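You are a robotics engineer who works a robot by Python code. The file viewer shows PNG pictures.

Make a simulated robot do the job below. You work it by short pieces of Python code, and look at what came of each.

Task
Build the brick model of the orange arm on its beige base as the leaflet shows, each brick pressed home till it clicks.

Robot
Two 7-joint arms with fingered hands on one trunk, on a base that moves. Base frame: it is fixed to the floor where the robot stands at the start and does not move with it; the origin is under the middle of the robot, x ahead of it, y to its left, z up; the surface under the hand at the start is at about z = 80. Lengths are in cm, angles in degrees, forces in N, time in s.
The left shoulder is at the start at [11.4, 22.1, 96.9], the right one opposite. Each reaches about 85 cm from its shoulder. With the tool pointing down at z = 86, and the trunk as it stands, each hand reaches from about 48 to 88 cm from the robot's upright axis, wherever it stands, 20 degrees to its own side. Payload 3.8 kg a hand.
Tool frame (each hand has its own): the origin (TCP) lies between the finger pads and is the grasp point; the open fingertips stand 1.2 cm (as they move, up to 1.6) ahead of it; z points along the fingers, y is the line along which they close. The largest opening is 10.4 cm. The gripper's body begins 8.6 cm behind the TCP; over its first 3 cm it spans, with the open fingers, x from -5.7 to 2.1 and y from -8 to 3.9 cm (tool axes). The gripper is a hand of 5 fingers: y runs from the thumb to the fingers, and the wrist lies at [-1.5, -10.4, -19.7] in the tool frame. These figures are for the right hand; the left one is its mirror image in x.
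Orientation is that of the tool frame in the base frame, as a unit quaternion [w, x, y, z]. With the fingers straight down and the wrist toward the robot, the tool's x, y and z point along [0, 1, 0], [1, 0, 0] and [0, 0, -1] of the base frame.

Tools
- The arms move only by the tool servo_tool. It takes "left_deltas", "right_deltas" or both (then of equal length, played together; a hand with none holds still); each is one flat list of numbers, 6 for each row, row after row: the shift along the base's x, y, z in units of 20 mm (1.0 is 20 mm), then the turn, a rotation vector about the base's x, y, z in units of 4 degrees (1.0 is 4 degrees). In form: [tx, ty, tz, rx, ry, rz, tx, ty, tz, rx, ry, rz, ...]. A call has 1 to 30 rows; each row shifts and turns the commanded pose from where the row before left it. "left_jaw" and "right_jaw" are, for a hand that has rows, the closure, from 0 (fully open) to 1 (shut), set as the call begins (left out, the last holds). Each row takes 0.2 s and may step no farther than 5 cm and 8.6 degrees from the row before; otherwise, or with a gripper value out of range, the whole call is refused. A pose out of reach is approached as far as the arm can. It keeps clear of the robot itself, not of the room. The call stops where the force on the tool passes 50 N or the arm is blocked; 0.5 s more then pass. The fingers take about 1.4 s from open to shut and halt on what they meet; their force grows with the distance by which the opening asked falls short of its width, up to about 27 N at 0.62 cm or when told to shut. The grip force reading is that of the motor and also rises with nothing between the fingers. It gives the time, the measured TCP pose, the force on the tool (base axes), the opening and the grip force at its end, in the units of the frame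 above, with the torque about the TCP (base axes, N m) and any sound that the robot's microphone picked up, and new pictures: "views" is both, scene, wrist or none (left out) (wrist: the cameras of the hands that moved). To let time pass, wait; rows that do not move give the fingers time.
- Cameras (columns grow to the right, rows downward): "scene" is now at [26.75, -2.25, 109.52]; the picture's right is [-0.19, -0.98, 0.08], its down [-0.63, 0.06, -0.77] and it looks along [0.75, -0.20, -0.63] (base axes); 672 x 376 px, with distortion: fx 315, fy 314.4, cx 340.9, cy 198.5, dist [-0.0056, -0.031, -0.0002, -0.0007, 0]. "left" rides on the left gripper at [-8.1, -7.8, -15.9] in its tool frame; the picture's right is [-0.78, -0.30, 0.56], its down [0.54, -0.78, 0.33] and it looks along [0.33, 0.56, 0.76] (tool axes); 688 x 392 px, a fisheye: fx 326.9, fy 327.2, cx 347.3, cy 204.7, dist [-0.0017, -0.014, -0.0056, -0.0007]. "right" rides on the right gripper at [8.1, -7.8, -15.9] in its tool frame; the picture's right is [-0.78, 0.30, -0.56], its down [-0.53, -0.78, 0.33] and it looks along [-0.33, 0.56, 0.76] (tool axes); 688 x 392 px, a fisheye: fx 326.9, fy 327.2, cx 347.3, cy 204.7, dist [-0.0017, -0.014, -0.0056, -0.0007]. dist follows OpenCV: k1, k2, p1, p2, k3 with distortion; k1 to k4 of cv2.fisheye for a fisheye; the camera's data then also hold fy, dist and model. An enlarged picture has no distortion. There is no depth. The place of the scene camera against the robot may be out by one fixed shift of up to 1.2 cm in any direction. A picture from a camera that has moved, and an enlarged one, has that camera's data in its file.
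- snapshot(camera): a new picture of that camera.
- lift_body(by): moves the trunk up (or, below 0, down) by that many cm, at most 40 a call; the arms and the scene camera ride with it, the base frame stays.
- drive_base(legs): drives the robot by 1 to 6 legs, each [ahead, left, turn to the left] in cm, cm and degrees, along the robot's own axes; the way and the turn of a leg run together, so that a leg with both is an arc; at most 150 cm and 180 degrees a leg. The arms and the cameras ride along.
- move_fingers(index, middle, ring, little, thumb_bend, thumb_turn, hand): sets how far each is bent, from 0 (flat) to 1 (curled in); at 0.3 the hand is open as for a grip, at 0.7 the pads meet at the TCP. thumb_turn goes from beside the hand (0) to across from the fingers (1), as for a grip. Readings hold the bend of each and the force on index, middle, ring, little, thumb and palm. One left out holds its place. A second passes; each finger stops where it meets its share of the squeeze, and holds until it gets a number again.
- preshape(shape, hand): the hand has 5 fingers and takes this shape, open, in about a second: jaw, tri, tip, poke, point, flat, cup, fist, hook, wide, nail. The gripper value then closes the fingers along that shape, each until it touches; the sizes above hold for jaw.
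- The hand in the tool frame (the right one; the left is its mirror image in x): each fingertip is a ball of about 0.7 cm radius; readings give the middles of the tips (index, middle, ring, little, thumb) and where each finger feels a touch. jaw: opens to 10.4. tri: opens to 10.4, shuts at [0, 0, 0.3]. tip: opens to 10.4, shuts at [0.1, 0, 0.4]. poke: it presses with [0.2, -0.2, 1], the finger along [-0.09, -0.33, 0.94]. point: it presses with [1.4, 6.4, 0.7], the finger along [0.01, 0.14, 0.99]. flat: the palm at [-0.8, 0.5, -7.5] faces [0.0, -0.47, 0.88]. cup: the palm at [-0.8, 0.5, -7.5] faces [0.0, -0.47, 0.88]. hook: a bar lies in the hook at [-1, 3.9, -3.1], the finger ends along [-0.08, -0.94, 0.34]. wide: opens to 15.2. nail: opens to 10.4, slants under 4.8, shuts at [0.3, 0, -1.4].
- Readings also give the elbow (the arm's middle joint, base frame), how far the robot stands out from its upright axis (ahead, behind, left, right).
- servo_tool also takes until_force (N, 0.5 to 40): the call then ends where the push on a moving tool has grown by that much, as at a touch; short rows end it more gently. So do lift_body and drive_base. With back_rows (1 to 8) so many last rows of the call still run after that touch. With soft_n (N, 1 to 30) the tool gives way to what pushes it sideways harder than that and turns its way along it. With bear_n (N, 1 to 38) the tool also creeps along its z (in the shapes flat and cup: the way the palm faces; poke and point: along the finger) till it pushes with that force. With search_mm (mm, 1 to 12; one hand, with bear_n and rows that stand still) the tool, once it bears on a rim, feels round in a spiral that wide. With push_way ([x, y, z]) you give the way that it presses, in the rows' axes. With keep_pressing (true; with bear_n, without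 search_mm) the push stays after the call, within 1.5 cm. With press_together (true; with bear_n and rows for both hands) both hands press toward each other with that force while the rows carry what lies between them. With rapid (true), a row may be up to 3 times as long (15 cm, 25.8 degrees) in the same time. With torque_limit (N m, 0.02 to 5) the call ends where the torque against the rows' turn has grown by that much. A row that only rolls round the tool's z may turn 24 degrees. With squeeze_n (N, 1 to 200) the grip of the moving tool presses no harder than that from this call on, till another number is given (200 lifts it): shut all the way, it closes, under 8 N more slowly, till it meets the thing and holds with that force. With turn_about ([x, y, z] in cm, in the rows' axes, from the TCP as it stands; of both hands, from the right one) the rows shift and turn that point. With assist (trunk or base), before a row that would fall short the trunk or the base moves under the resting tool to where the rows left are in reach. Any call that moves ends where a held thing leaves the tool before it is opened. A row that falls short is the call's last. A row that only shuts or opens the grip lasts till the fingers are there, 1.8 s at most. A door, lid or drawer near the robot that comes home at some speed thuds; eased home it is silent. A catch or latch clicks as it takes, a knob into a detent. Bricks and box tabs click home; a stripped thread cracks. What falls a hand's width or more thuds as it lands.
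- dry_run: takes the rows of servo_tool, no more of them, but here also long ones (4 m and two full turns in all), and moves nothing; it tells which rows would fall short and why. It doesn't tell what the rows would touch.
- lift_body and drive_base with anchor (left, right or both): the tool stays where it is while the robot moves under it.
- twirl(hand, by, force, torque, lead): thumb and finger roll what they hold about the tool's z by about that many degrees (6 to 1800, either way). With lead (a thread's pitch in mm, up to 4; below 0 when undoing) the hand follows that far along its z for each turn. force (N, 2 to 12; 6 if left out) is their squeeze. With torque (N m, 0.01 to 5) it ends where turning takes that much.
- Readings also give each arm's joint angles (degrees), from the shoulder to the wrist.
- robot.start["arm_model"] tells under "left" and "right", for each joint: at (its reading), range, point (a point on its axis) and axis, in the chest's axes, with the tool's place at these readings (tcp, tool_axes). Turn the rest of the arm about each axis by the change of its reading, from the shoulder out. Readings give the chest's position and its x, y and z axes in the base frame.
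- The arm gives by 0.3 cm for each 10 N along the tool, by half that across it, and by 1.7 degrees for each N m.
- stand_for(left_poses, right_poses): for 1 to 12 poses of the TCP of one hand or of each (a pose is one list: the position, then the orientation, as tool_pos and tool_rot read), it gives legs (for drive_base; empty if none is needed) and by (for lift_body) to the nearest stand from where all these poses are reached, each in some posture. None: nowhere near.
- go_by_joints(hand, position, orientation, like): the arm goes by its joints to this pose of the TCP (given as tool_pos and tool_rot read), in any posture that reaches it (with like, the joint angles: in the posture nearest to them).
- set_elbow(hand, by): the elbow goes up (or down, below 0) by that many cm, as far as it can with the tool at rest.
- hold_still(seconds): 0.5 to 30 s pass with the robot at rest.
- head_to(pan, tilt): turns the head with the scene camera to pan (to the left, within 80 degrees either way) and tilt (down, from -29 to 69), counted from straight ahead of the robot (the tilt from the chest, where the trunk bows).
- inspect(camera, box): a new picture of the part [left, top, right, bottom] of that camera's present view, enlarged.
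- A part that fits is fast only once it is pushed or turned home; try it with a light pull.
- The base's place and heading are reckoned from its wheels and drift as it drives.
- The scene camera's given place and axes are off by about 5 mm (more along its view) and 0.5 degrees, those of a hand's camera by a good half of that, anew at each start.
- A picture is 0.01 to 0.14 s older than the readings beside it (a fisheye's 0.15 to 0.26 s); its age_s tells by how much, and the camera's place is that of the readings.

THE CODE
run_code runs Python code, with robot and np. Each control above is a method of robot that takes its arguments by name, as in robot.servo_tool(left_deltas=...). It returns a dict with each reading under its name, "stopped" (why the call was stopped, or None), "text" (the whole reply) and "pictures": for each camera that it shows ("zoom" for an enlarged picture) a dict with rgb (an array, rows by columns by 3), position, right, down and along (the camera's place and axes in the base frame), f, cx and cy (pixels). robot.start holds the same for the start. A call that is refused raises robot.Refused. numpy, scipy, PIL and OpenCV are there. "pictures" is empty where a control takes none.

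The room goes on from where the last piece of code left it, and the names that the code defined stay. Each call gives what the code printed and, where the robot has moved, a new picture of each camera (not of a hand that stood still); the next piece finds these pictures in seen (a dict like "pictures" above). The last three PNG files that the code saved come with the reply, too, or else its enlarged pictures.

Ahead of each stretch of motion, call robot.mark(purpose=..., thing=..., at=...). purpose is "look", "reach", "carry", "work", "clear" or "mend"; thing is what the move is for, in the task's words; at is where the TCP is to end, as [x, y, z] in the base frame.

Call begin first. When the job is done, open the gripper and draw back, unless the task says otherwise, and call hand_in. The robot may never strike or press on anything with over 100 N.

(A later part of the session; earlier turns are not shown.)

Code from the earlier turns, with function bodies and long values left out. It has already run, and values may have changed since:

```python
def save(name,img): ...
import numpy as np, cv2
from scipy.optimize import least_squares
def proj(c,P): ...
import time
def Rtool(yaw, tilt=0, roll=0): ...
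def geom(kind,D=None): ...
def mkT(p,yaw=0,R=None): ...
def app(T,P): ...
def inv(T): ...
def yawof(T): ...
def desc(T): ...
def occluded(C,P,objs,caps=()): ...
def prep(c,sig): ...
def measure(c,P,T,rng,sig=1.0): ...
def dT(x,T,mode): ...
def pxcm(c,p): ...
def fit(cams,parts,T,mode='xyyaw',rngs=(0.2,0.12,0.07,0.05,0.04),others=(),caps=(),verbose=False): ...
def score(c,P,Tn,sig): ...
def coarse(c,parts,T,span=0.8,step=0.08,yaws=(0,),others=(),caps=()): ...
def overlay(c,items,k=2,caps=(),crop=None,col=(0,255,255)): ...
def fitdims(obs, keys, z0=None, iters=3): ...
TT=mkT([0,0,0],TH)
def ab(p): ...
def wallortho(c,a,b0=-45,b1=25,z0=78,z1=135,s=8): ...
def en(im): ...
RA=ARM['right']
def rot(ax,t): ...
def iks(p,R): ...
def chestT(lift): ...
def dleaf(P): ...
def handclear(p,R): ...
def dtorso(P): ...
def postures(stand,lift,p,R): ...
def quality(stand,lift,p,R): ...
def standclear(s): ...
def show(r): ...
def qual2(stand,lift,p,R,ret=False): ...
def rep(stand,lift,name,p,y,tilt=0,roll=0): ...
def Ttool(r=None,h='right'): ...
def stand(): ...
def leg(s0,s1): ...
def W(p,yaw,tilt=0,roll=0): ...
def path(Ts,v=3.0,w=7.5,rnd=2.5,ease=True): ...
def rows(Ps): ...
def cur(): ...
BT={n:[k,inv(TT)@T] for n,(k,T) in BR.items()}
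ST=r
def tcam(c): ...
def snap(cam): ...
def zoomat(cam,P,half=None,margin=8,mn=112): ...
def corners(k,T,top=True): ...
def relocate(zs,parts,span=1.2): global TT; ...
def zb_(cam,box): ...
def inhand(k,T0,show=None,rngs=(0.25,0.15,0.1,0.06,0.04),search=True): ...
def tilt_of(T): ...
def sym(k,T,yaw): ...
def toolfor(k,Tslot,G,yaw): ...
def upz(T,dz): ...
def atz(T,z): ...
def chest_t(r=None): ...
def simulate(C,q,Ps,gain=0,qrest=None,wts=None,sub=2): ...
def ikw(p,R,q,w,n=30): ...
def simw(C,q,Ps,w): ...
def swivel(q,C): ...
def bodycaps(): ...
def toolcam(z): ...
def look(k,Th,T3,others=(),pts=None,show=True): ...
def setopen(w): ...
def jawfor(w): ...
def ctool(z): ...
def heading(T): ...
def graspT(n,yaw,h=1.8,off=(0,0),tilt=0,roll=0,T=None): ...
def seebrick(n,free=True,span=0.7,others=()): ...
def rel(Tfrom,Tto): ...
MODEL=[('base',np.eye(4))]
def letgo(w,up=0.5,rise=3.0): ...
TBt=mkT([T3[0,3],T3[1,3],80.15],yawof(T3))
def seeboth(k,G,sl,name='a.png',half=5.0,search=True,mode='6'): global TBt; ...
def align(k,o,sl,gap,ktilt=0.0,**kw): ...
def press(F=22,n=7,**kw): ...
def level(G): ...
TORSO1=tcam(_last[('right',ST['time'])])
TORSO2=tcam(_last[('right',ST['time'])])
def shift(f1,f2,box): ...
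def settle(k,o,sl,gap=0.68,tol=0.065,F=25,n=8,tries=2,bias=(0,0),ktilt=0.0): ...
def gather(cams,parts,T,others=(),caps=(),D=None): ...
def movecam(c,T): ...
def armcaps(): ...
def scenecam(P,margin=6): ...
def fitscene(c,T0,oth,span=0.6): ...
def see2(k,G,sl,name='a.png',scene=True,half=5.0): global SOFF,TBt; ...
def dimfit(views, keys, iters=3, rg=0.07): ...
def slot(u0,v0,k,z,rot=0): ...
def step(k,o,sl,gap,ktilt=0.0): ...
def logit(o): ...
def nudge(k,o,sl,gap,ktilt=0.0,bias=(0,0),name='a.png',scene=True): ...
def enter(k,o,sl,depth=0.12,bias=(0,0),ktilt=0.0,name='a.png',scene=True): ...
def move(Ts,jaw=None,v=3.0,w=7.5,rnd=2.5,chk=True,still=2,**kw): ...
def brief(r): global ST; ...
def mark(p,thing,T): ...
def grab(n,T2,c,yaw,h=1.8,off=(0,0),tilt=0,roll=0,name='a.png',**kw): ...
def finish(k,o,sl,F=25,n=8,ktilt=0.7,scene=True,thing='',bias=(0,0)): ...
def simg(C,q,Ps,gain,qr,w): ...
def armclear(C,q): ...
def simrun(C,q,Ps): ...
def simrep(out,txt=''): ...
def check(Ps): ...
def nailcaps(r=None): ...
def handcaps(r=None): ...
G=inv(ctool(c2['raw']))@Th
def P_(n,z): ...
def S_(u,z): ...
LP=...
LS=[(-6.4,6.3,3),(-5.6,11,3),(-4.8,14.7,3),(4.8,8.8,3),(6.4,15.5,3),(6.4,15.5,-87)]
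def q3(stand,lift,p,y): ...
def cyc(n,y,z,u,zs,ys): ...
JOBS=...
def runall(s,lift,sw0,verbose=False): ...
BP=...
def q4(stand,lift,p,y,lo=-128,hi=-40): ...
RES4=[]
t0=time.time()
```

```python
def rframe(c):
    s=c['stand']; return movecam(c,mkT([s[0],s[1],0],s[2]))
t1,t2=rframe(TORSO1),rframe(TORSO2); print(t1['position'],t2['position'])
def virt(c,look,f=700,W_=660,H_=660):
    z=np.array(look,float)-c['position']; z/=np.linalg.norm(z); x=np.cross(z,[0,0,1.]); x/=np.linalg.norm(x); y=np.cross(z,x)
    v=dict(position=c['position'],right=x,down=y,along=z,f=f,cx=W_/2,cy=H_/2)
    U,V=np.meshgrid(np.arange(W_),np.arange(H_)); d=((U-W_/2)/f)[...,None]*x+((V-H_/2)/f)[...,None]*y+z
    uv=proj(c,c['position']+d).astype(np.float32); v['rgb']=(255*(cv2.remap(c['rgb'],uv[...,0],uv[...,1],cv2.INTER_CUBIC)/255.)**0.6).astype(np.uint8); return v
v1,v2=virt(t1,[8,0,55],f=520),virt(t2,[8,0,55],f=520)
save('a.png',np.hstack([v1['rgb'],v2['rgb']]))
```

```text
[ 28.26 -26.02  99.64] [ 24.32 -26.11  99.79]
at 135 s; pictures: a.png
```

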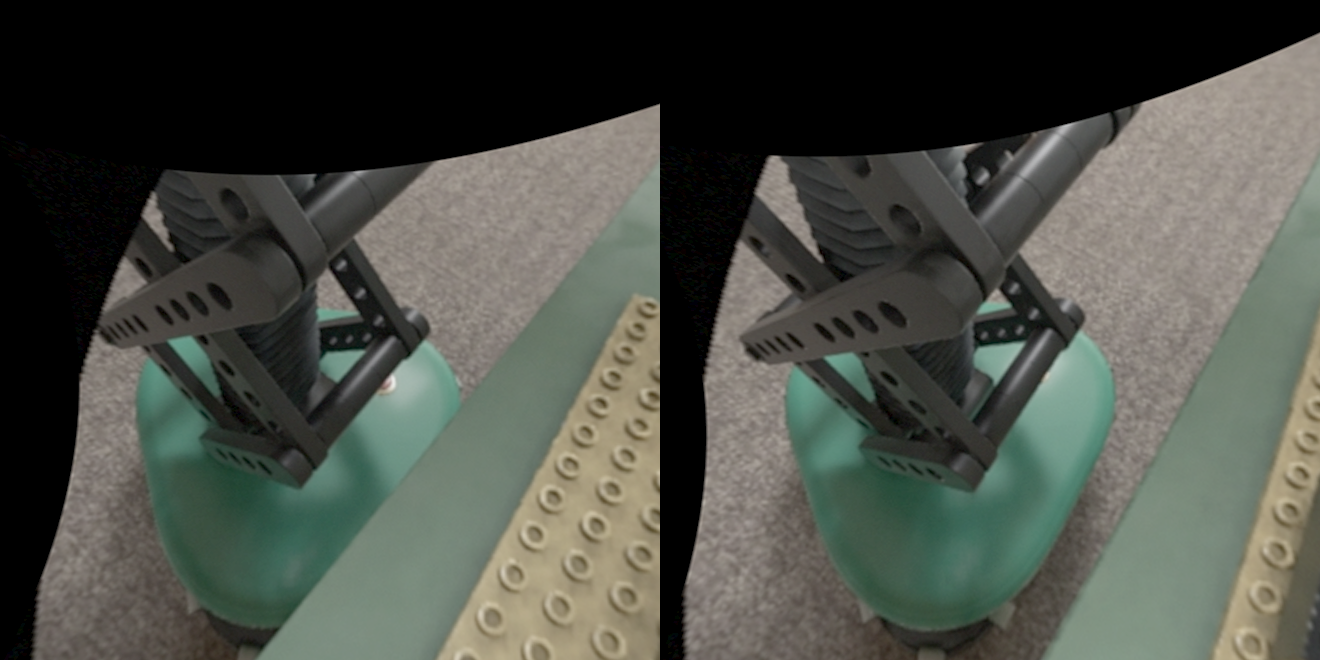

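```python
for a_,b_ in (((283,290),(470,108)),((303,472),(413,313))):
    s=least_squares(lambda x:np.r_[proj(v2,[x[0],-x[1],x[2]])-a_,proj(v2,[x[0],x[1],x[2]])-b_],[10,12,60]); print('bar x, half width, z',s.x,np.round(s.fun), proj(v1,[s.x[0],-s.x[1],s.x[2]]))
def Cof(s,lift): return mkT([s[0],s[1],0],s[2])@chestT(lift)
def sweep(s0,s1,lift,q,n=14):
    out=[]
    for t in np.linspace(0,1,n):
        s=np.array(s0)+(np.array(s1)-s0)*t; C=Cof(s,lift); pp,RR,_,_=RA.fk(q); T=C@mkT(pp,R=RR)
        out.append((armclear(C,q)[0],)+handclear(T[:3,3],T[:3,:3]))
    return np.array(out).min(0),T
def cycle(sR,sB,lift,q,start,job,zc=97,verbose=True):
    n,y,z,u,zs,ys=job; CR,CB=Cof(sR,lift),Cof(sB,lift); Tp=W(P_(n,z),y)
    Th=atz(Tp,zc); Th[0,3]=min(Th[0,3],84); To=CR@inv(CB)@Th
    o1=simrun(CR,q,path([start,upz(start,3),To])); q=o1[-1][0]; sw,_=sweep(sR,sB,lift,q)
    Pd=path([Th,upz(Tp,4),Tp]); o2=simrun(CB,q,Pd); hc=np.array([handclear(T[:3,3],T[:3,:3]) for T in Pd]).min(0)
    o3=simrun(CB,o2[-1][0],Pd[::-1]); S=W(S_(u,zs),ys); o4=simrun(CR,o3[-1][0],path([To,upz(S,3),S]))
    f=lambda o:'e%.1f lf%.1f jm%.0f(j%d)'%(max(x[1] for x in o),min(x[2] for x in o),min(x[6] for x in o),min(o,key=lambda x:x[6])[7])
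    if verbose: print('%-5s out:%s | sweep %s | down:%s hand%s sw%d | back:%s q=%s sw%d'%(n,f(o1),np.round(sw),f(o2),np.round(hc),swivel(o2[-1][0],CB),f(o4),np.round(o4[-1][0]).astype(int),swivel(o4[-1][0],CR)))
    return o4[-1][0],S
def startq(s,lift,T,sw0):
    Q,el,cl,cb,jm=postures(s,lift,T[:3,3],T[:3,:3]); C=Cof(s,lift); m=(Q[:,5]<0)&(Q[:,2]<30)&(Q[:,2]>-140)
    return min(Q[m],key=lambda q:abs(swivel(q,C)-sw0))
JB=[j for j in JOBS if j[0] in('b22','rp','g22B','o26','slB','op','k24C')]; JB[-1]=('k24C',-1,81.8,6.4,93.3,93)
for sR,sB,lift,sw0 in (((11,-13,-5),(12,-9,60),27,-85),((11,-13,-5),(12,-9,60),27,-105)):
    S=W(S_(4.8,84),3); q=startq(sR,lift,S,sw0); print(sR,sB,lift,sw0,np.round(q))
    for j in JB: q,S=cycle(sR,sB,lift,q,S,j)
```

```text
bar x, half width, z [12.67 11.68 76.36] [  8.   7. -11.  -9.] [271.7  280.39]
bar x, half width, z [12.45 12.11 47.47] [ 1.  1. -2. -1.] [292.34 467.61]
(11, -13, -5) (12, -9, 60) 27 -85 [ 160.   17. -103.   32.  115. -114.   11.]
b22   out:e1.0 lf50.8 jm0(j1) | sweep [14.  5. 12.] | down:e0.0 lf10.0 jm0(j3) hand[ 5. 12.] sw-135 | back:e2.7 lf49.6 jm3(j6) q=[ 163    5 -104   28  121 -112   21] sw-127
rp    out:e2.8 lf46.3 jm3(j6) | sweep [16.  7. 11.] | down:e0.0 lf8.4 jm0(j5) hand[ 7. 12.] sw-133 | back:e3.1 lf46.3 jm0(j6) q=[ 162   -5 -126   11  139 -115   12] sw118
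g22B  out:e3.0 lf43.8 jm0(j6) | sweep [14. 14.  3.] | down:e0.0 lf10.6 jm0(j3) hand[14. -1.] sw-141 | back:e5.1 lf45.3 jm0(j6) q=[ 165   14 -120   27  131 -109    6] sw-116
o26   out:e5.1 lf51.5 jm0(j1) | sweep [8. 8. 9.] | down:e0.0 lf3.3 jm0(j3) hand[6. 9.] sw-41 | back:e7.1 lf50.2 jm0(j1) q=[ 170    6 -134   32  151 -105   12] sw-148
slB   out:e6.9 lf41.4 jm0(j1) | sweep [ 9. 10.  9.] | down:e0.0 lf5.4 jm0(j3) hand[6. 9.] sw-130 | back:e8.5 lf41.6 jm0(j6) q=[ 170    8 -129   27  145 -106    9] sw-138
op    out:e14.2 lf36.6 jm0(j1) | sweep [10. 19. -3.] | down:e9.6 lf0.4 jm0(j4) hand[6. 8.] sw70 | back:e13.8 lf36.6 jm0(j4) q=[ 160    2 -140    4  149 -115   -3] sw41
k24C  out:e7.3 lf41.8 jm0(j6) | sweep [14. 14.  2.] | down:e0.0 lf9.1 jm0(j3) hand[13.  2.] sw-140 | back:e13.1 lf41.9 jm0(j5) q=[ 157   20 -110   20  164 -115  -53] sw-88
(11, -13, -5) (12, -9, 60) 27 -105 [ 160.   17. -103.   32.  115. -114.   11.]
b22   out:e1.0 lf50.8 jm0(j1) | sweep [14.  5. 12.] | down:e0.0 lf10.0 jm0(j3) hand[ 5. 12.] sw-135 | back:e2.7 lf49.6 jm3(j6) q=[ 163    5 -104   28  121 -112   21] sw-127
rp    out:e2.8 lf46.3 jm3(j6) | sweep [16.  7. 11.] | down:e0.0 lf8.4 jm0(j5) hand[ 7. 12.] sw-133 | back:e3.1 lf46.3 jm0(j6) q=[ 162   -5 -126   11  139 -115   12] sw118
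g22B  out:e3.0 lf43.8 jm0(j6) | sweep [14. 14.  3.] | down:e0.0 lf10.6 jm0(j3) hand[14. -1.] sw-141 | back:e5.1 lf45.3 jm0(j6) q=[ 165   14 -120   27  131 -109    6] sw-116
o26   out:e5.1 lf51.5 jm0(j1) | sweep [8. 8. 9.] | down:e0.0 lf3.3 jm0(j3) hand[6. 9.] sw-41 | back:e7.1 lf50.2 jm0(j1) q=[ 170    6 -134   32  151 -105   12] sw-148
slB   out:e6.9 lf41.4 jm0(j1) | sweep [ 9. 10.  9.] | down:e0.0 lf5.4 jm0(j3) hand[6. 9.] sw-130 | back:e8.5 lf41.6 jm0(j6) q=[ 170    8 -129   27  145 -106    9] sw-138
op    out:e14.2 lf36.6 jm0(j1) | sweep [10. 19. -3.] | down:e9.6 lf0.4 jm0(j4) hand[6. 8.] sw70 | back:e13.8 lf36.6 jm0(j4) q=[ 160    2 -140    4  149 -115   -3] sw41
k24C  out:e7.3 lf41.8 jm0(j6) | sweep [14. 14.  2.] | down:e0.0 lf9.1 jm0(j3) hand[13.  2.] sw-140 | back:e13.1 lf41.9 jm0(j5) q=[ 157   20 -110   20  164 -115  -53] sw-88
at 135 s; pictures: none, as the robot has not moved
```

```python
def S_(u,z): p=app(TBt,[u,0,0]); p[2]=z; return p
for s,lift in (((7,10,50),23),((11,10,50),23),((9,12,42),25),((10,10,50),27)):
    r_=runall(s,lift,-135); print(s,lift,'err',np.round(r_[:,0],1),'leaf',np.round(r_[:,1]),'jm',np.round(r_[:,3]),'body %.0f'%r_[:,2].min())
for sR,sB,lift,sw0 in (((11,-13,-5),(12,-9,60),27,-85),((11,-13,-5),(12,-9,60),27,-100)):
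    S=W(S_(4.8,84),3); q=startq(sR,lift,S,sw0); print(sR,sB,lift,sw0,np.round(q))
    for j in JB: q,S=cycle(sR,sB,lift,q,S,j)
```

```text
(7, 10, 50) 23 err [21.3 21.3 21.4 21.7 21.9 17.  19.7 19.8 18.2 21.1] leaf [ 4.  0.  1. 13. 14.  1.  1.  1.  0.  1.] jm [0. 0. 0. 0. 0. 0. 0. 0. 0. 0.] body 9
(11, 10, 50) 23 err [1.8 1.8 1.7 1.8 1.8 0.  0.5 0.5 0.  0. ] leaf [ 5. -1.  4. 17. 16. -2.  0. -2. -2. -1.] jm [0. 0. 0. 0. 0. 0. 0. 0. 0. 0.] body -1
(9, 12, 42) 25 err [21.1 21.1 21.1 21.5 21.7 17.  19.7 19.8 18.3 21.2] leaf [ 4.  2.  2. 14. 15.  2.  2.  2.  1.  2.] jm [0. 0. 0. 0. 0. 0. 0. 0. 0. 0.] body 8
(10, 10, 50) 27 err [ 0.4 20.5 20.7 21.2 21.4 16.8 19.5 19.6 18.2 21.9] leaf [ 7. -3.  3. 13. 15.  3.  3.  3.  2.  3.] jm [0. 0. 0. 0. 0. 0. 0. 0. 0. 0.] body -2
(11, -13, -5) (12, -9, 60) 27 -85 [ 32.  67. -74. 123.  12. -53.  71.]
b22   out:e0.0 lf21.3 jm16(j4) | sweep [15.  5. 12.] | down:e0.0 lf8.0 jm31(j5) hand[ 5. 12.] sw-112 | back:e0.0 lf16.2 jm10(j4) q=[ 33  49 -76 126   8 -73  73] sw-63
rp    out:e0.0 lf16.2 jm12(j4) | sweep [14.  7. 11.] | down:e0.0 lf5.0 jm35(j5) hand[ 7. 12.] sw-103 | back:e0.0 lf16.0 jm12(j4) q=[ 36  49 -79 125   8 -72  75] sw-65
g22B  out:e0.0 lf16.0 jm10(j4) | sweep [14. 14.  3.] | down:e0.0 lf6.0 jm39(j6) hand[14. -1.] sw-99 | back:e0.0 lf24.0 jm10(j4) q=[ 32  73 -69 130  21 -54  66] sw-86
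o26   out:e0.0 lf24.0 jm11(j4) | sweep [15.  8.  9.] | down:e0.0 lf9.7 jm8(j5) hand[6. 9.] sw-127 | back:e0.0 lf20.1 jm6(j4) q=[ 31  59 -67 133  16 -71  67] sw-69
slB   out:e0.0 lf20.1 jm7(j4) | sweep [ 9. 10.  9.] | down:e0.0 lf3.8 jm36(j4) hand[6. 9.] sw-102 | back:e0.0 lf22.6 jm5(j4) q=[ 30  66 -62 136  22 -68  65] sw-75
op    out:e0.0 lf22.6 jm6(j4) | sweep [11.  9.  5.] | down:e0.0 lf2.0 jm55(j4) hand[6. 8.] sw-87 | back:e0.0 lf24.5 jm10(j4) q=[ 27  73 -61 132  23 -56  63] sw-84
k24C  out:e0.0 lf24.5 jm10(j4) | sweep [11. 14.  2.] | down:e0.0 lf2.9 jm42(j6) hand[13.  2.] sw-85 | back:e0.0 lf26.5 jm32(j4) q=[ 38  65 -53 106 103 -69 -71] sw-79
(11, -13, -5) (12, -9, 60) 27 -100 [  72.   65. -119.  123.   11.  -50.   90.]
b22   out:e0.0 lf21.3 jm16(j4) | sweep [15.  5. 12.] | down:e0.0 lf9.5 jm13(j5) hand[ 5. 12.] sw-128 | back:e0.0 lf16.2 jm10(j4) q=[  74   45 -117  126   15  -68   99] sw-93
rp    out:e0.0 lf16.2 jm12(j3) | sweep [16.  7. 11.] | down:e0.0 lf8.4 jm1(j5) hand[ 7. 12.] sw-132 | back:e0.0 lf16.0 jm5(j3) q=[  78   43 -122  125   15  -66  103] sw-97
g22B  out:e0.0 lf16.0 jm10(j4) | sweep [14. 14.  3.] | down:e0.0 lf9.8 jm24(j3) hand[14. -1.] sw-127 | back:e0.0 lf24.0 jm10(j4) q=[  86   71 -126  130   19  -49   84] sw-103
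o26   out:e0.0 lf24.0 jm11(j4) | sweep [15.  8.  9.] | down:e0.0 lf9.8 jm0(j5) hand[6. 9.] sw-130 | back:e0.0 lf20.1 jm6(j4) q=[  87   56 -123  133   21  -63   94] sw-100
slB   out:e0.0 lf20.1 jm7(j4) | sweep [ 9. 10.  9.] | down:e0.0 lf5.2 jm17(j3) hand[6. 9.] sw-122 | back:e0.0 lf22.6 jm5(j4) q=[  92   64 -125  136   24  -59   88] sw-101
op    out:e0.0 lf22.6 jm6(j4) | sweep [13.  9.  5.] | down:e0.0 lf6.7 jm19(j3) hand[6. 8.] sw-127 | back:e0.0 lf24.5 jm10(j4) q=[  94   71 -132  132   21  -49   84] sw-105
k24C  out:e0.0 lf24.5 jm10(j4) | sweep [14. 14.  2.] | down:e0.0 lf8.7 jm18(j3) hand[13.  2.] sw-129 | back:e0.0 lf26.5 jm19(j3) q=[  98   66 -125  106  127  -49  -82] sw-108
at 135 s; pictures: none, as the robot has not moved
```

```python
sl=slot(7,2,'p2x4',3.83); setopen(3.2)
r=brief(robot.lift_body(by=7)); print(r['chest position'],r['chest axes'][0],r['trunk travel left (down, up)'],r.get('right_touch'))
Th,info,c2=inhand('p2x4',cur()@G); G=inv(ctool(c2['raw']))@Th; print(info['inl'],desc(G))
assert r.get('right_touch') and abs(G[2,3]+0.7)<0.3
Tgt=toolfor('p2x4',TBt@sl,G,3); mark('carry','white 2x4 plate',Tgt)
r=move([atz(Tgt,86.5),upz(Tgt,1.2)],still=3,v=2.2,w=6.5)
o=see2('p2x4',G,sl)
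```

```text
t=136.6 tcp=[ 68.3  -38.41  89.  ] yaw=91.9 tilt=[-0.7 -0.1] F=[0.1 0.1 0.3] w=2.65 ff=[7, 0, 0, 0, 7, 0] el=[ 38 -47 113] q=[ 56  19 -22  36  67 -89 -93]  
[12.52, -16.4, 127.3] [0.9469, 0.3197, -0.0347] [-34.5, 11.2] [[-0.02, 1.31, -0.89], None, None, None, [-0.11, -1.75, -1.05]]
0.82 p=[0.031 -0.318 -0.701] yaw=176.65 pitch=4.86 roll=178.43
rows 18 hand-leaflet 15.2 hand-wall 18.4 | ok | err 0.01 arm-leaflet 22.5 lowest 94 body 4.6 joint margin 14 (j4) dq 12 end q=[-23  13  -6 129   3 -64  18] el=[  4 -47 100]
t=141.0 tcp=[ 45.87 -35.67  85.04] yaw=1.0 tilt=[-1.   5.3] F=[ 0.6 -0.1 -0.3] w=2.65 ff=[6, 0, 0, 0, 6, 0] el=[  4 -48 100] q=[-23  13  -6 129   4 -64  18]  
base p=[45.322 -30.803 79.894] yaw=-86.02 pitch=-0.13 roll=-0.11 inl 0.89 n 2086
 hand cam: p=[0.287 -0.025 1.232] yaw=0.16 pitch=-2.08 roll=-0.42 inl 0.84
 scene: model inl 0.95 n 1691 s 0.63 off [ 0.07 -0.05 -0.12], brick points 48
 in tool p=[0.023 -0.335 -0.683] yaw=176.83 pitch=7.38 roll=178.14
 OFF SLOT p=[0.287 -0.025 1.232] yaw=0.16 pitch=-2.08 roll=-0.42
at 141 s; pictures: scene, right, left, a.png
```

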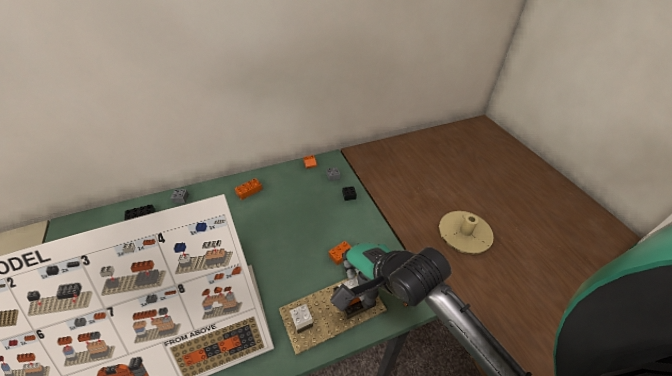

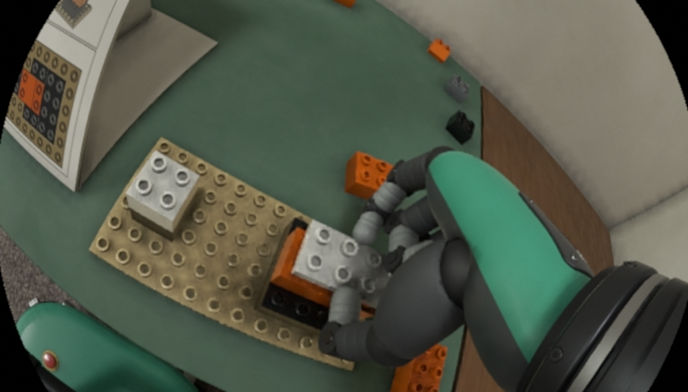

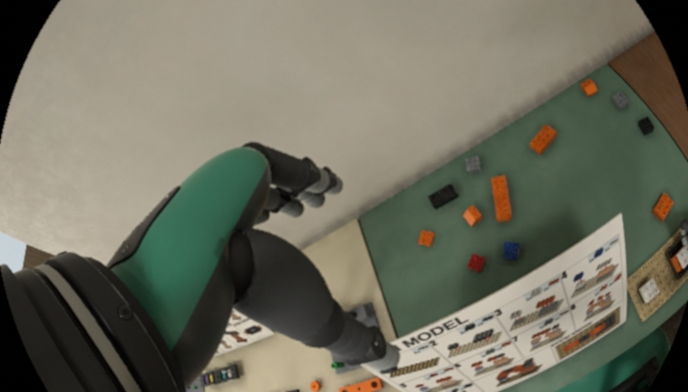

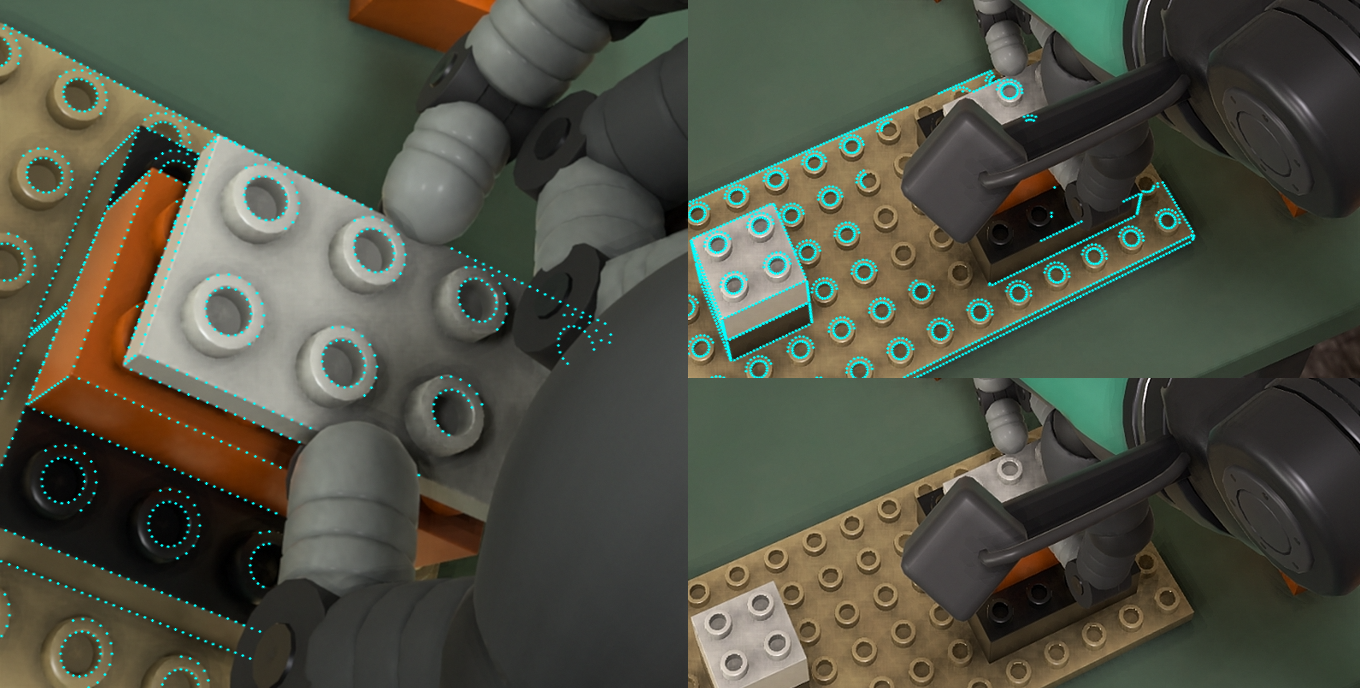

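```python
mark('work','white 2x4 plate',upz(cur(),-1.2))
def enter(k,o,sl,depth=0.12,bias=(0,0),ktilt=0.0,name='a.png',scene=True):
    d=step(k,o,sl@mkT([bias[0],bias[1],0]),depth,ktilt); a=d*[1,1,0,1,1,1]; b=d*[0,0,1,0,0,0]
    dz=o['E'][2,3]-depth; f=max(0,(o['E'][2,3]-0.75)/dz)
    brief(robot.servo_tool(right_deltas=list(a+b*f)+list(b*(1-f)/2)*2+[0]*18,views='none')); return see2(k,o['G'],sl,name=name,scene=scene)
o=enter('p2x4',o,sl,depth=0.2,ktilt=0.9); print(ST['right_finger forces'],ST.get('right_touch'))
```

```text
t=142.3 tcp=[ 45.95 -35.37  84.22] yaw=0.6 tilt=[-1.6  7. ] F=[-0.1 -1.2  4.7] w=2.66 ff=[8, 0, 0, 0, 9, 0] el=[  3 -48 101] q=[-24  13  -6 128   5 -61  18]  
base p=[45.231 -30.701 79.938] yaw=-85.99 pitch=-0.03 roll=-0.07 inl 0.87 n 1988
 hand cam: p=[-0.037 -0.048 0.463] yaw=0.03 pitch=0.21 roll=-0.08 inl 0.85
 scene: model inl 0.93 n 1707 s 0.61 off [-0.12  0.09  0.01], brick points 52 both inl 0.86
 in tool p=[0.020 -0.335 -0.720] yaw=176.43 pitch=6.65 roll=177.75
 OFF SLOT p=[-0.035 -0.043 0.456] yaw=0.06 pitch=0.24 roll=0.01
[8.2, 0.0, 0.0, 0.0, 8.7, 0.0] [[-0.12, 1.4, -0.99], None, None, None, [-0.17, -1.81, -0.95]]
at 142 s; pictures: scene, right, a.png
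```

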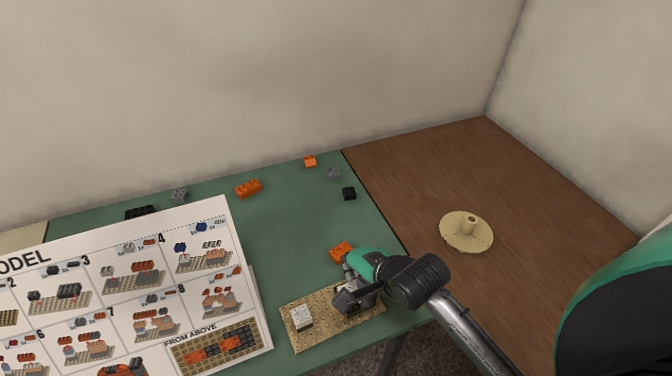

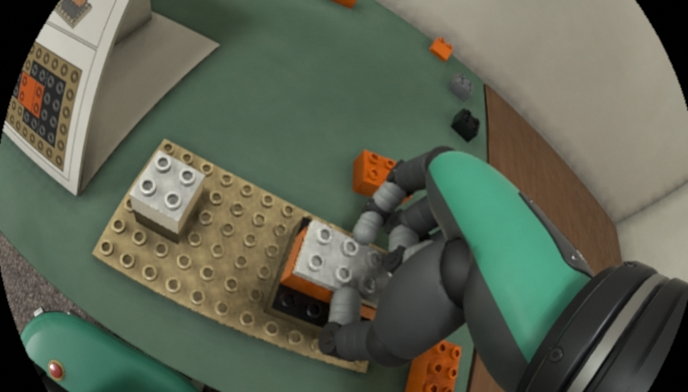

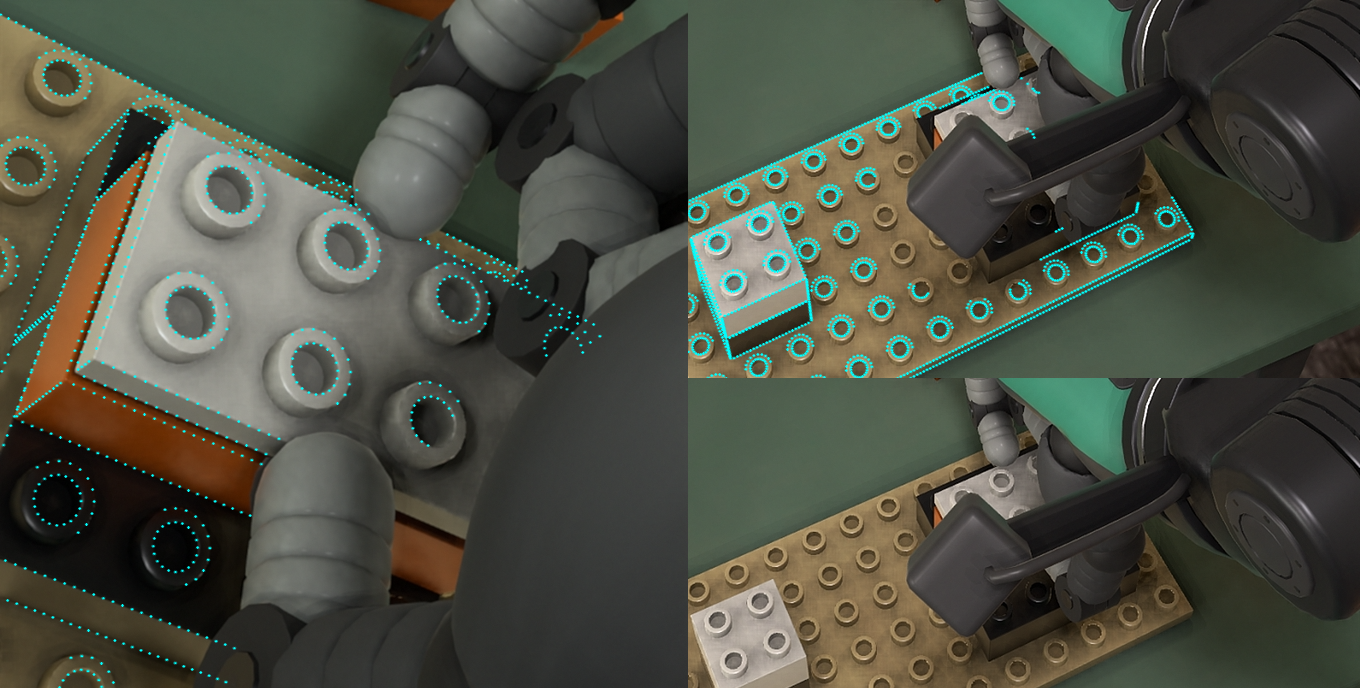

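```python
r=press(20,8,push_way=[0,0,-1],squeeze_n=18,right_jaw=1.0); print(ST['right_finger forces'],ST.get('right_touch'),ST['right_fingertips'])
o=see2('p2x4',o['G'],sl)
```

```text
t=144.2 tcp=[ 45.93 -35.34  83.64] yaw=0.5 tilt=[-2.   7.1] F=[-6.3 -0.6 19.7] w=2.60 ff=[23, 0, 0, 0, 34, 0] el=[  3 -47 100] q=[-24  13  -6 127   5 -60  18]  
[22.9, 0.0, 0.0, 0.0, 34.0, 0.0] [[0.29, 1.45, -1.49], None, None, None, [0.1, -1.71, -1.39]] [[0.23, 1.8, -1.4], [-0.93, -0.18, -5.92], [-2.5, -0.49, -6.5], [-3.69, -0.5, -7.03], [0.2, -2.11, -1.69]]
base p=[45.512 -30.751 79.863] yaw=-86.02 pitch=-0.11 roll=-0.04 inl 0.81 n 2058
 hand cam: p=[0.164 0.097 -0.253] yaw=-4.10 pitch=-4.64 roll=-3.08 inl 0.32
 scene: model inl 0.91 n 1733 s 0.57 off [ 0.13 -0.04 -0.08], brick points 68 both inl 0.37
 in tool p=[-0.211 0.012 -0.628] yaw=-179.58 pitch=13.97 roll=175.09
 OFF SLOT p=[0.214 0.154 -0.275] yaw=-4.21 pitch=-6.76 roll=-2.75
at 144 s; pictures: scene, right, a.png
```

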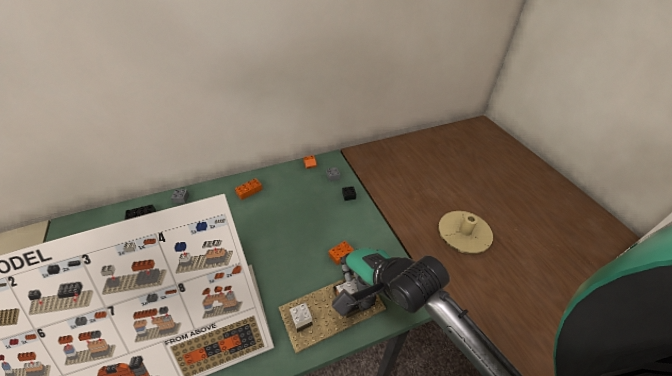

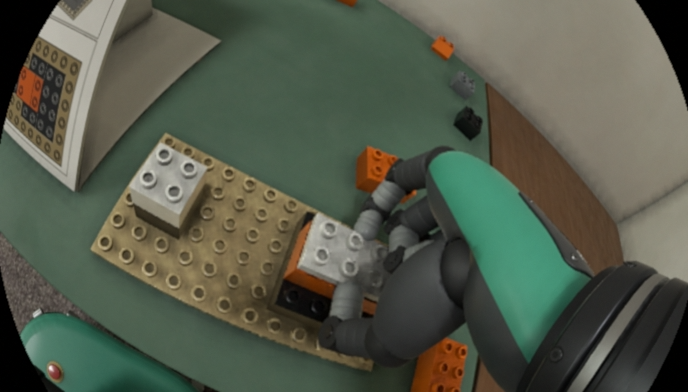

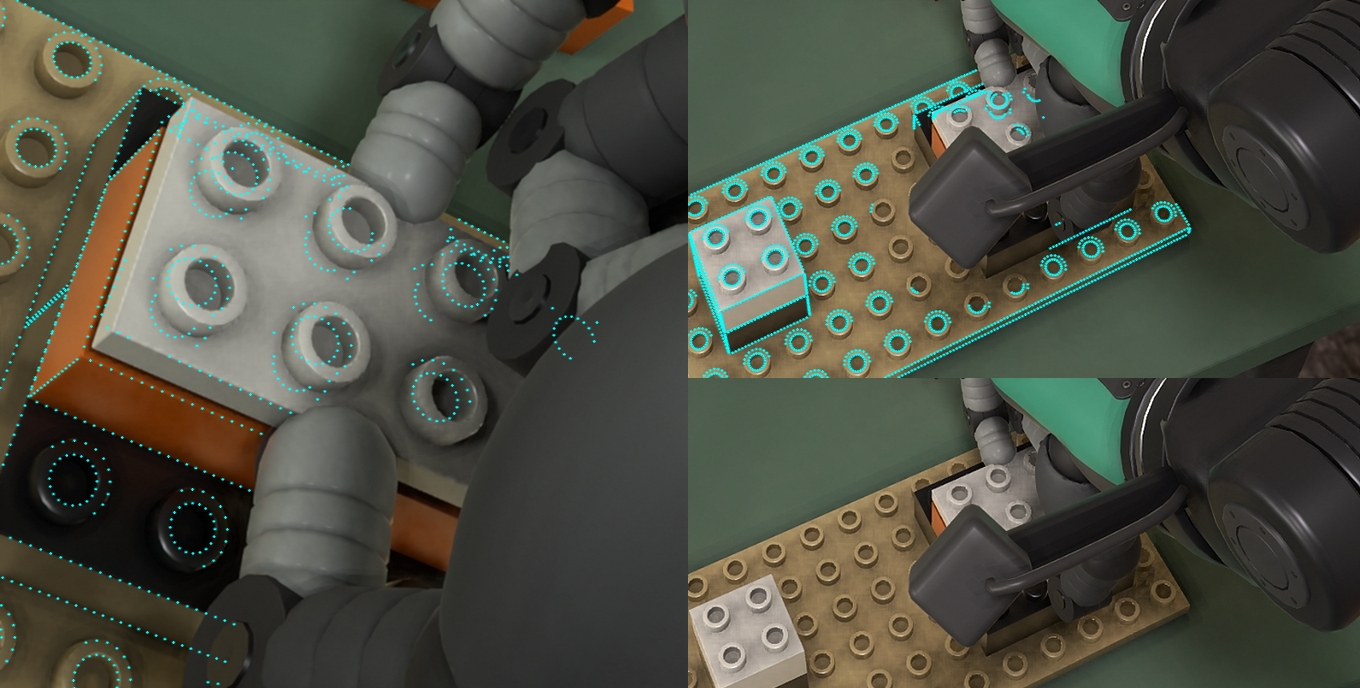

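```python
def refit(k,o,sl,X0,name='a.png'):
    low=[(kk,upz(Tq,-0.4)) for kk,Tq in MODEL]; c1=o['c1']; best=None
    for dz in (0,0.2,0.4):
        X,s=coarse(c1,k,upz(X0,dz),span=0.4,step=0.04,yaws=(-4,-2,0,2,4),caps=c1['caps']); X,i=fit(c1,k,X,'6',rngs=(0.12,0.08,0.06,0.04),others=low)
        if best is None or i['inl']>best[0]: best=(i['inl'],X)
    X=best[1]; o['X']=X; o['Th']=o['Tm']@X; o['G']=inv(o['Tn'])@o['Th']; o['E']=sym(k,inv(sl)@X,0)
    print('inl',best[0],'OFF SLOT',desc(o['E']),'\n in tool',desc(o['G']))
    if name: save(name,overlay(c1,MODEL+[(k,X)],k=1))
    return o
o=refit('p2x4',o,sl,sl)
```

```text
inl 0.87 OFF SLOT p=[-0.032 -0.045 0.400] yaw=-0.02 pitch=0.08 roll=-1.50 
 in tool p=[0.105 -0.175 -1.277] yaw=176.46 pitch=6.96 roll=175.86
at 144 s; pictures: a.png
```

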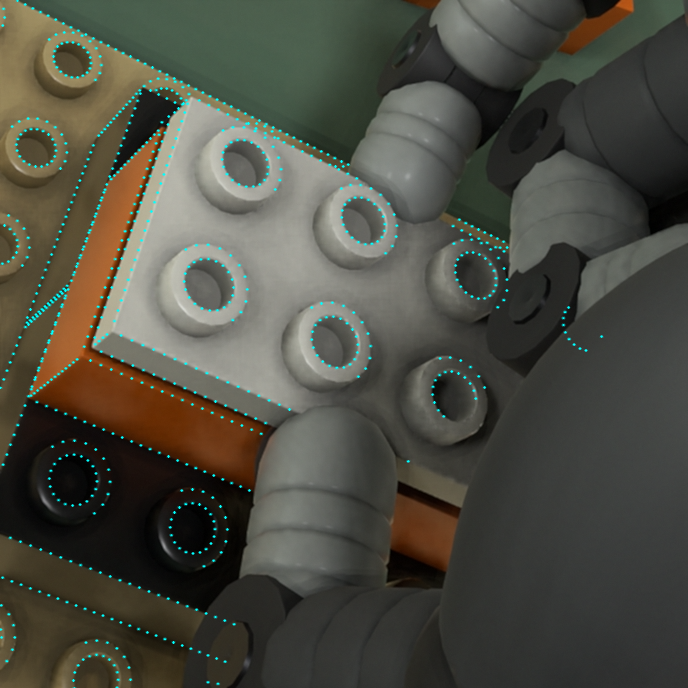

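```python
mark('work','white 2x4 plate',cur())
r=brief(robot.servo_tool(right_deltas=[0,0,0.25,0,0,0]+[0]*12,right_jaw=jawfor(4.4),squeeze_n=200,views='none')); print(r['right_fingertips'])
def overtop(sl,k,h):
    """shut nail tips h cm above the stud tops of a brick lying on its seat"""
    Ts=TBt@sl; y=yawof(TBt)+90; return mkT(app(Ts,[0,0,geom(k)['H']+0.4+h])-Rtool(y)@[0.25,0,-0.62],R=Rtool(y))
Tq=overtop(sl,'p2x4',0.95)
r=move([atz(cur(),Tq[2,3]-0.3),Tq],v=1.2,rnd=0.5,chk=False,still=2)
def seeplaced(k,sl,X0,name='a.png'):
    o=see2(k,inv(cur())@TBt@X0,sl,name=None); return refit(k,o,sl,atz(X0,sl[2,3]),name)
o=seeplaced('p2x4',sl,upz(sl,0.35))
```

```text
t=145.3 tcp=[ 46.1  -35.3   83.29] yaw=0.5 tilt=[-1.6  7. ] F=[-0.6 -1.4  1.7] w=4.57 ff=[0, 3, 0, 0, 0, 0] el=[  3 -47 100] q=[-24  13  -6 126   4 -60  18]  
[[0.03, 2.99, -1.33], [-0.91, -0.27, -5.46], [-2.48, -0.6, -6.09], [-3.73, -0.68, -6.81], [-0.04, -3.13, -1.52]]
t=146.6 tcp=[ 45.72 -35.97  85.62] yaw=4.1 tilt=[-0.1  0.1] F=[-0.2 -0.1 -1. ] w=4.44 ff=[0, 0, 0, 0, 0, 0] el=[  4 -48 100] q=[-22  15  -8 130   1 -68  16]  
base p=[45.461 -30.666 79.983] yaw=-86.50 pitch=-0.44 roll=0.18 inl 0.85 n 2367
 hand cam: p=[-0.036 -0.042 0.402] yaw=0.07 pitch=0.19 roll=-1.45 inl 0.86
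 scene: model inl 0.91 n 1685 s 0.61 off [-0.09  0.03  0.07], brick points 101 both inl 0.88
 in tool p=[0.485 0.071 0.672] yaw=-179.48 pitch=0.20 roll=178.69
 OFF SLOT p=[-0.034 -0.036 0.396] yaw=0.07 pitch=0.19 roll=-1.35
inl 0.87 OFF SLOT p=[-0.036 -0.042 0.402] yaw=0.06 pitch=0.20 roll=-1.46 
 in tool p=[0.488 0.065 0.666] yaw=-179.48 pitch=0.19 roll=178.58
at 147 s; pictures: scene, right, a.png
```

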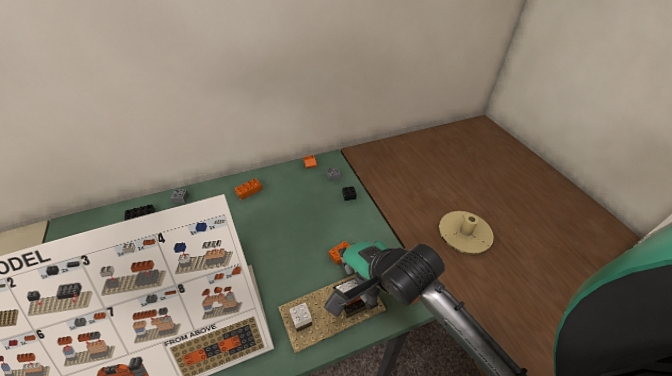

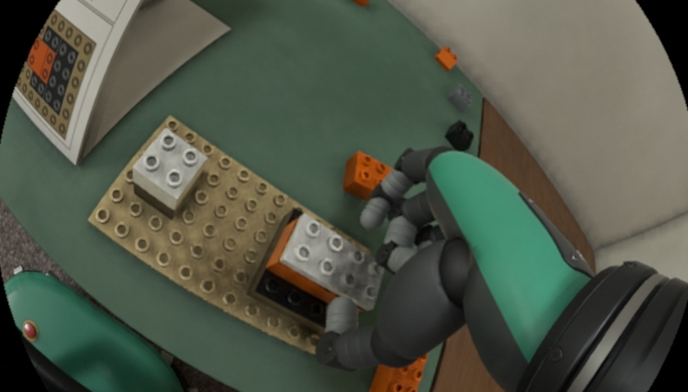

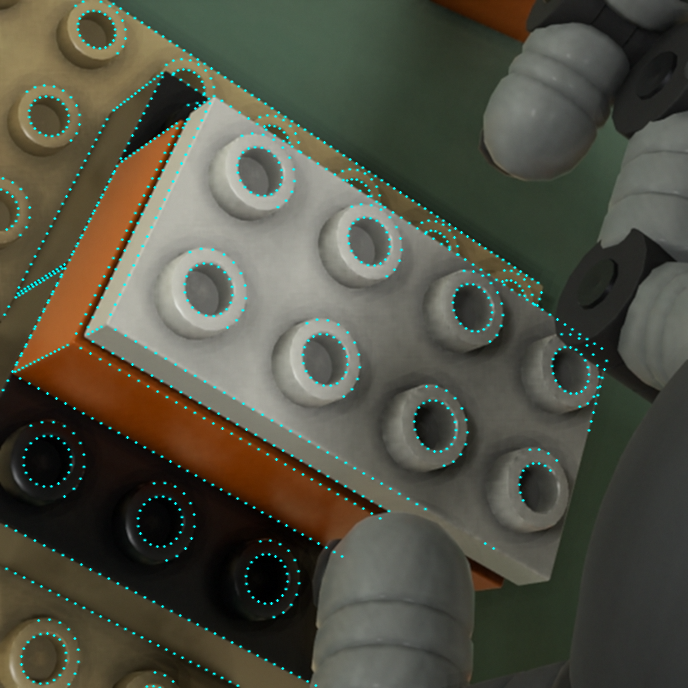

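```python
def toppress(k,o,sl,F=22,n=9):
    d=o['Tn'][:3,:3]@np.array([o['G'][0,3]-0.25,o['G'][1,3],0]); d=TT[:3,:3]@d/2
    r=brief(robot.servo_tool(right_deltas=list(d)+[0,0,0]+[0]*18,right_jaw=1.0,squeeze_n=12,views='none')); print(r['right_fingertips'])
    r=press(F,n,push_way=[0,0,-1]); print(r['right_finger forces'],r.get('right_touch'),r['right_fingertips'])
    o=seeplaced(k,sl,sl); o['click']='click' in r['text']; return o
o=toppress('p2x4',o,sl)
```

```text
t=147.9 tcp=[ 45.72 -35.6   85.43] yaw=4.1 tilt=[-0.   0.2] F=[ 0.4 -0.6 -0.1] w=2.68 ff=[0, 0, 0, 0, 0, 0] el=[  5 -48 100] q=[-22  14  -9 130   0 -68  16]  
[[0.27, 1.38, -1.39], [-0.87, -0.48, -4.77], [-2.5, -0.71, -5.42], [-3.6, -0.92, -6.23], [0.13, -2.88, -1.47]]
t=150.0 tcp=[ 45.75 -35.74  84.45] yaw=4.2 tilt=[-0.8  0.4] F=[-4.6 -2.3 22.8] w=0.00 ff=[34, 0, 0, 0, 0, 0] el=[  4 -48 100] q=[-22  14  -9 128   0 -65  16]  
[33.5, 0.0, 0.0, 0.0, 0.1, 0.0] [[0.46, -0.41, -1.38], None, None, None, None] [[0.62, -0.31, -1.86], [-0.81, -0.28, -5.9], [-2.52, -0.51, -6.51], [-3.64, -0.6, -6.97], [0.37, -1.38, -1.48]]
base p=[45.516 -30.463 79.873] yaw=-85.97 pitch=-0.07 roll=-0.08 inl 0.84 n 2242
 hand cam: p=[-0.041 -0.057 0.293] yaw=-0.17 pitch=-1.70 roll=2.09 inl 0.73
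 scene: model inl 0.92 n 1605 s 0.60 off [-0.07 -0.05 -0.08], brick points 108 both inl 0.77
 in tool p=[0.430 0.198 -0.242] yaw=-179.76 pitch=2.26 roll=-178.52
 OFF SLOT p=[-0.033 -0.045 0.279] yaw=-0.18 pitch=-1.81 roll=2.31
inl 0.74 OFF SLOT p=[-0.041 -0.059 0.296] yaw=-0.18 pitch=-1.73 roll=2.08 
 in tool p=[0.439 0.184 -0.259] yaw=-179.77 pitch=2.18 roll=-178.75
at 150 s; pictures: scene, right, a.png
```

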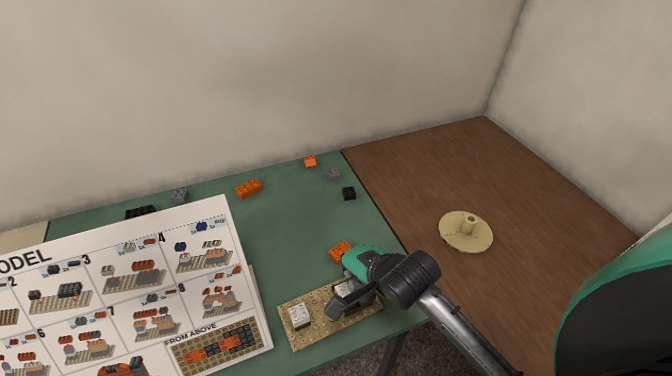

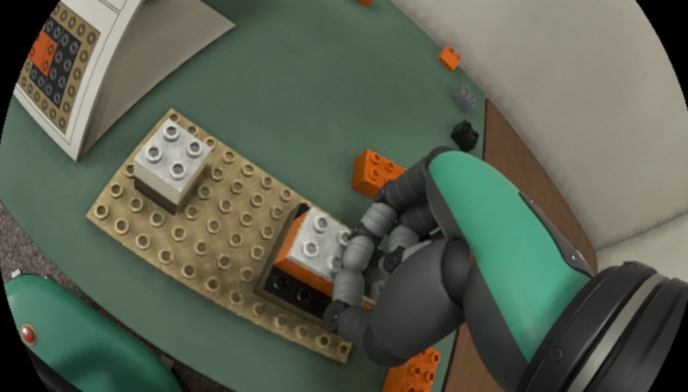

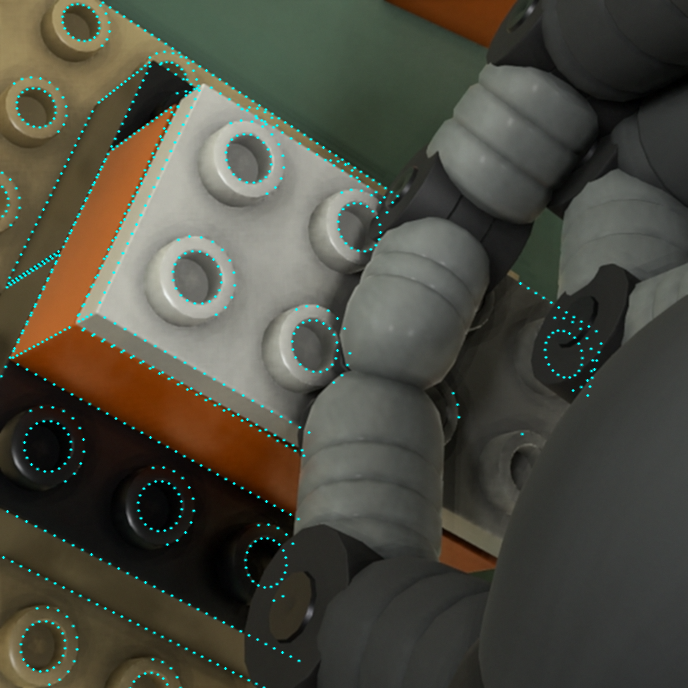

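```python
def pokepose(sl,k,h,du=0,dv=0,yaw=None):
    Ts=TBt@sl; R=Rtool(yawof(TBt)+90 if yaw is None else yaw); return mkT(app(Ts,[du,dv,geom(k)['H']+h])-R@[0.2,-0.2,1.0],R=R)
Tq=pokepose(sl,'p2x4',1.5); mark('work','white 2x4 plate',Tq)
T_=Tq.copy(); T_[2,3]+=1.0   # the command stands 1 cm low after the push
r=move([atz(cur(),T_[2,3]-0.5),T_],v=1.6,rnd=0.5,chk=False,still=0)
r=brief(robot.preshape(shape='poke',hand='right')); print(r['right_fingertips'])
o=seeplaced('p2x4',sl,upz(sl,0.25))
```

```text
t=151.3 tcp=[ 45.98 -35.3   87.37] yaw=3.8 tilt=[ 0.7 -0.5] F=[-0.  -0.5  0.1] w=0.00 ff=[0, 0, 0, 0, 0, 0] el=[  6 -48 100] q=[-19  14  -9 132   0 -74  16]  
t=152.9 tcp=[ 45.96 -35.3   87.36] yaw=3.8 tilt=[ 0.6 -0.6] F=[ 0.8 -0.6  0. ] w=0.00 ff=[0, 0, 0, 0, 0, 0] el=[  6 -48 100] q=[-19  14  -9 132   0 -74  16]  
[[0.28, 0.4, 0.43], [-0.85, -0.4, -4.19], [-2.47, -0.69, -5.16], [-3.94, -0.87, -5.64], [1.16, 0.26, -3.84]]
base p=[45.781 -30.405 79.995] yaw=-85.83 pitch=-0.15 roll=0.03 inl 0.83 n 2698
 hand cam: p=[-0.044 -0.026 0.201] yaw=0.14 pitch=0.38 roll=2.68 inl 0.74
 scene: model inl 0.93 n 1795 s 0.56 off [0.07 0.03 0.13], brick points 25
 in tool p=[0.242 0.077 2.674] yaw=179.35 pitch=-0.71 roll=-176.65
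 OFF SLOT p=[-0.044 -0.026 0.201] yaw=0.14 pitch=0.38 roll=2.68
inl 0.74 OFF SLOT p=[-0.043 -0.025 0.199] yaw=0.15 pitch=0.41 roll=2.70 
 in tool p=[0.242 0.078 2.676] yaw=179.34 pitch=-0.74 roll=-176.64
at 153 s; pictures: scene, right, a.png
```

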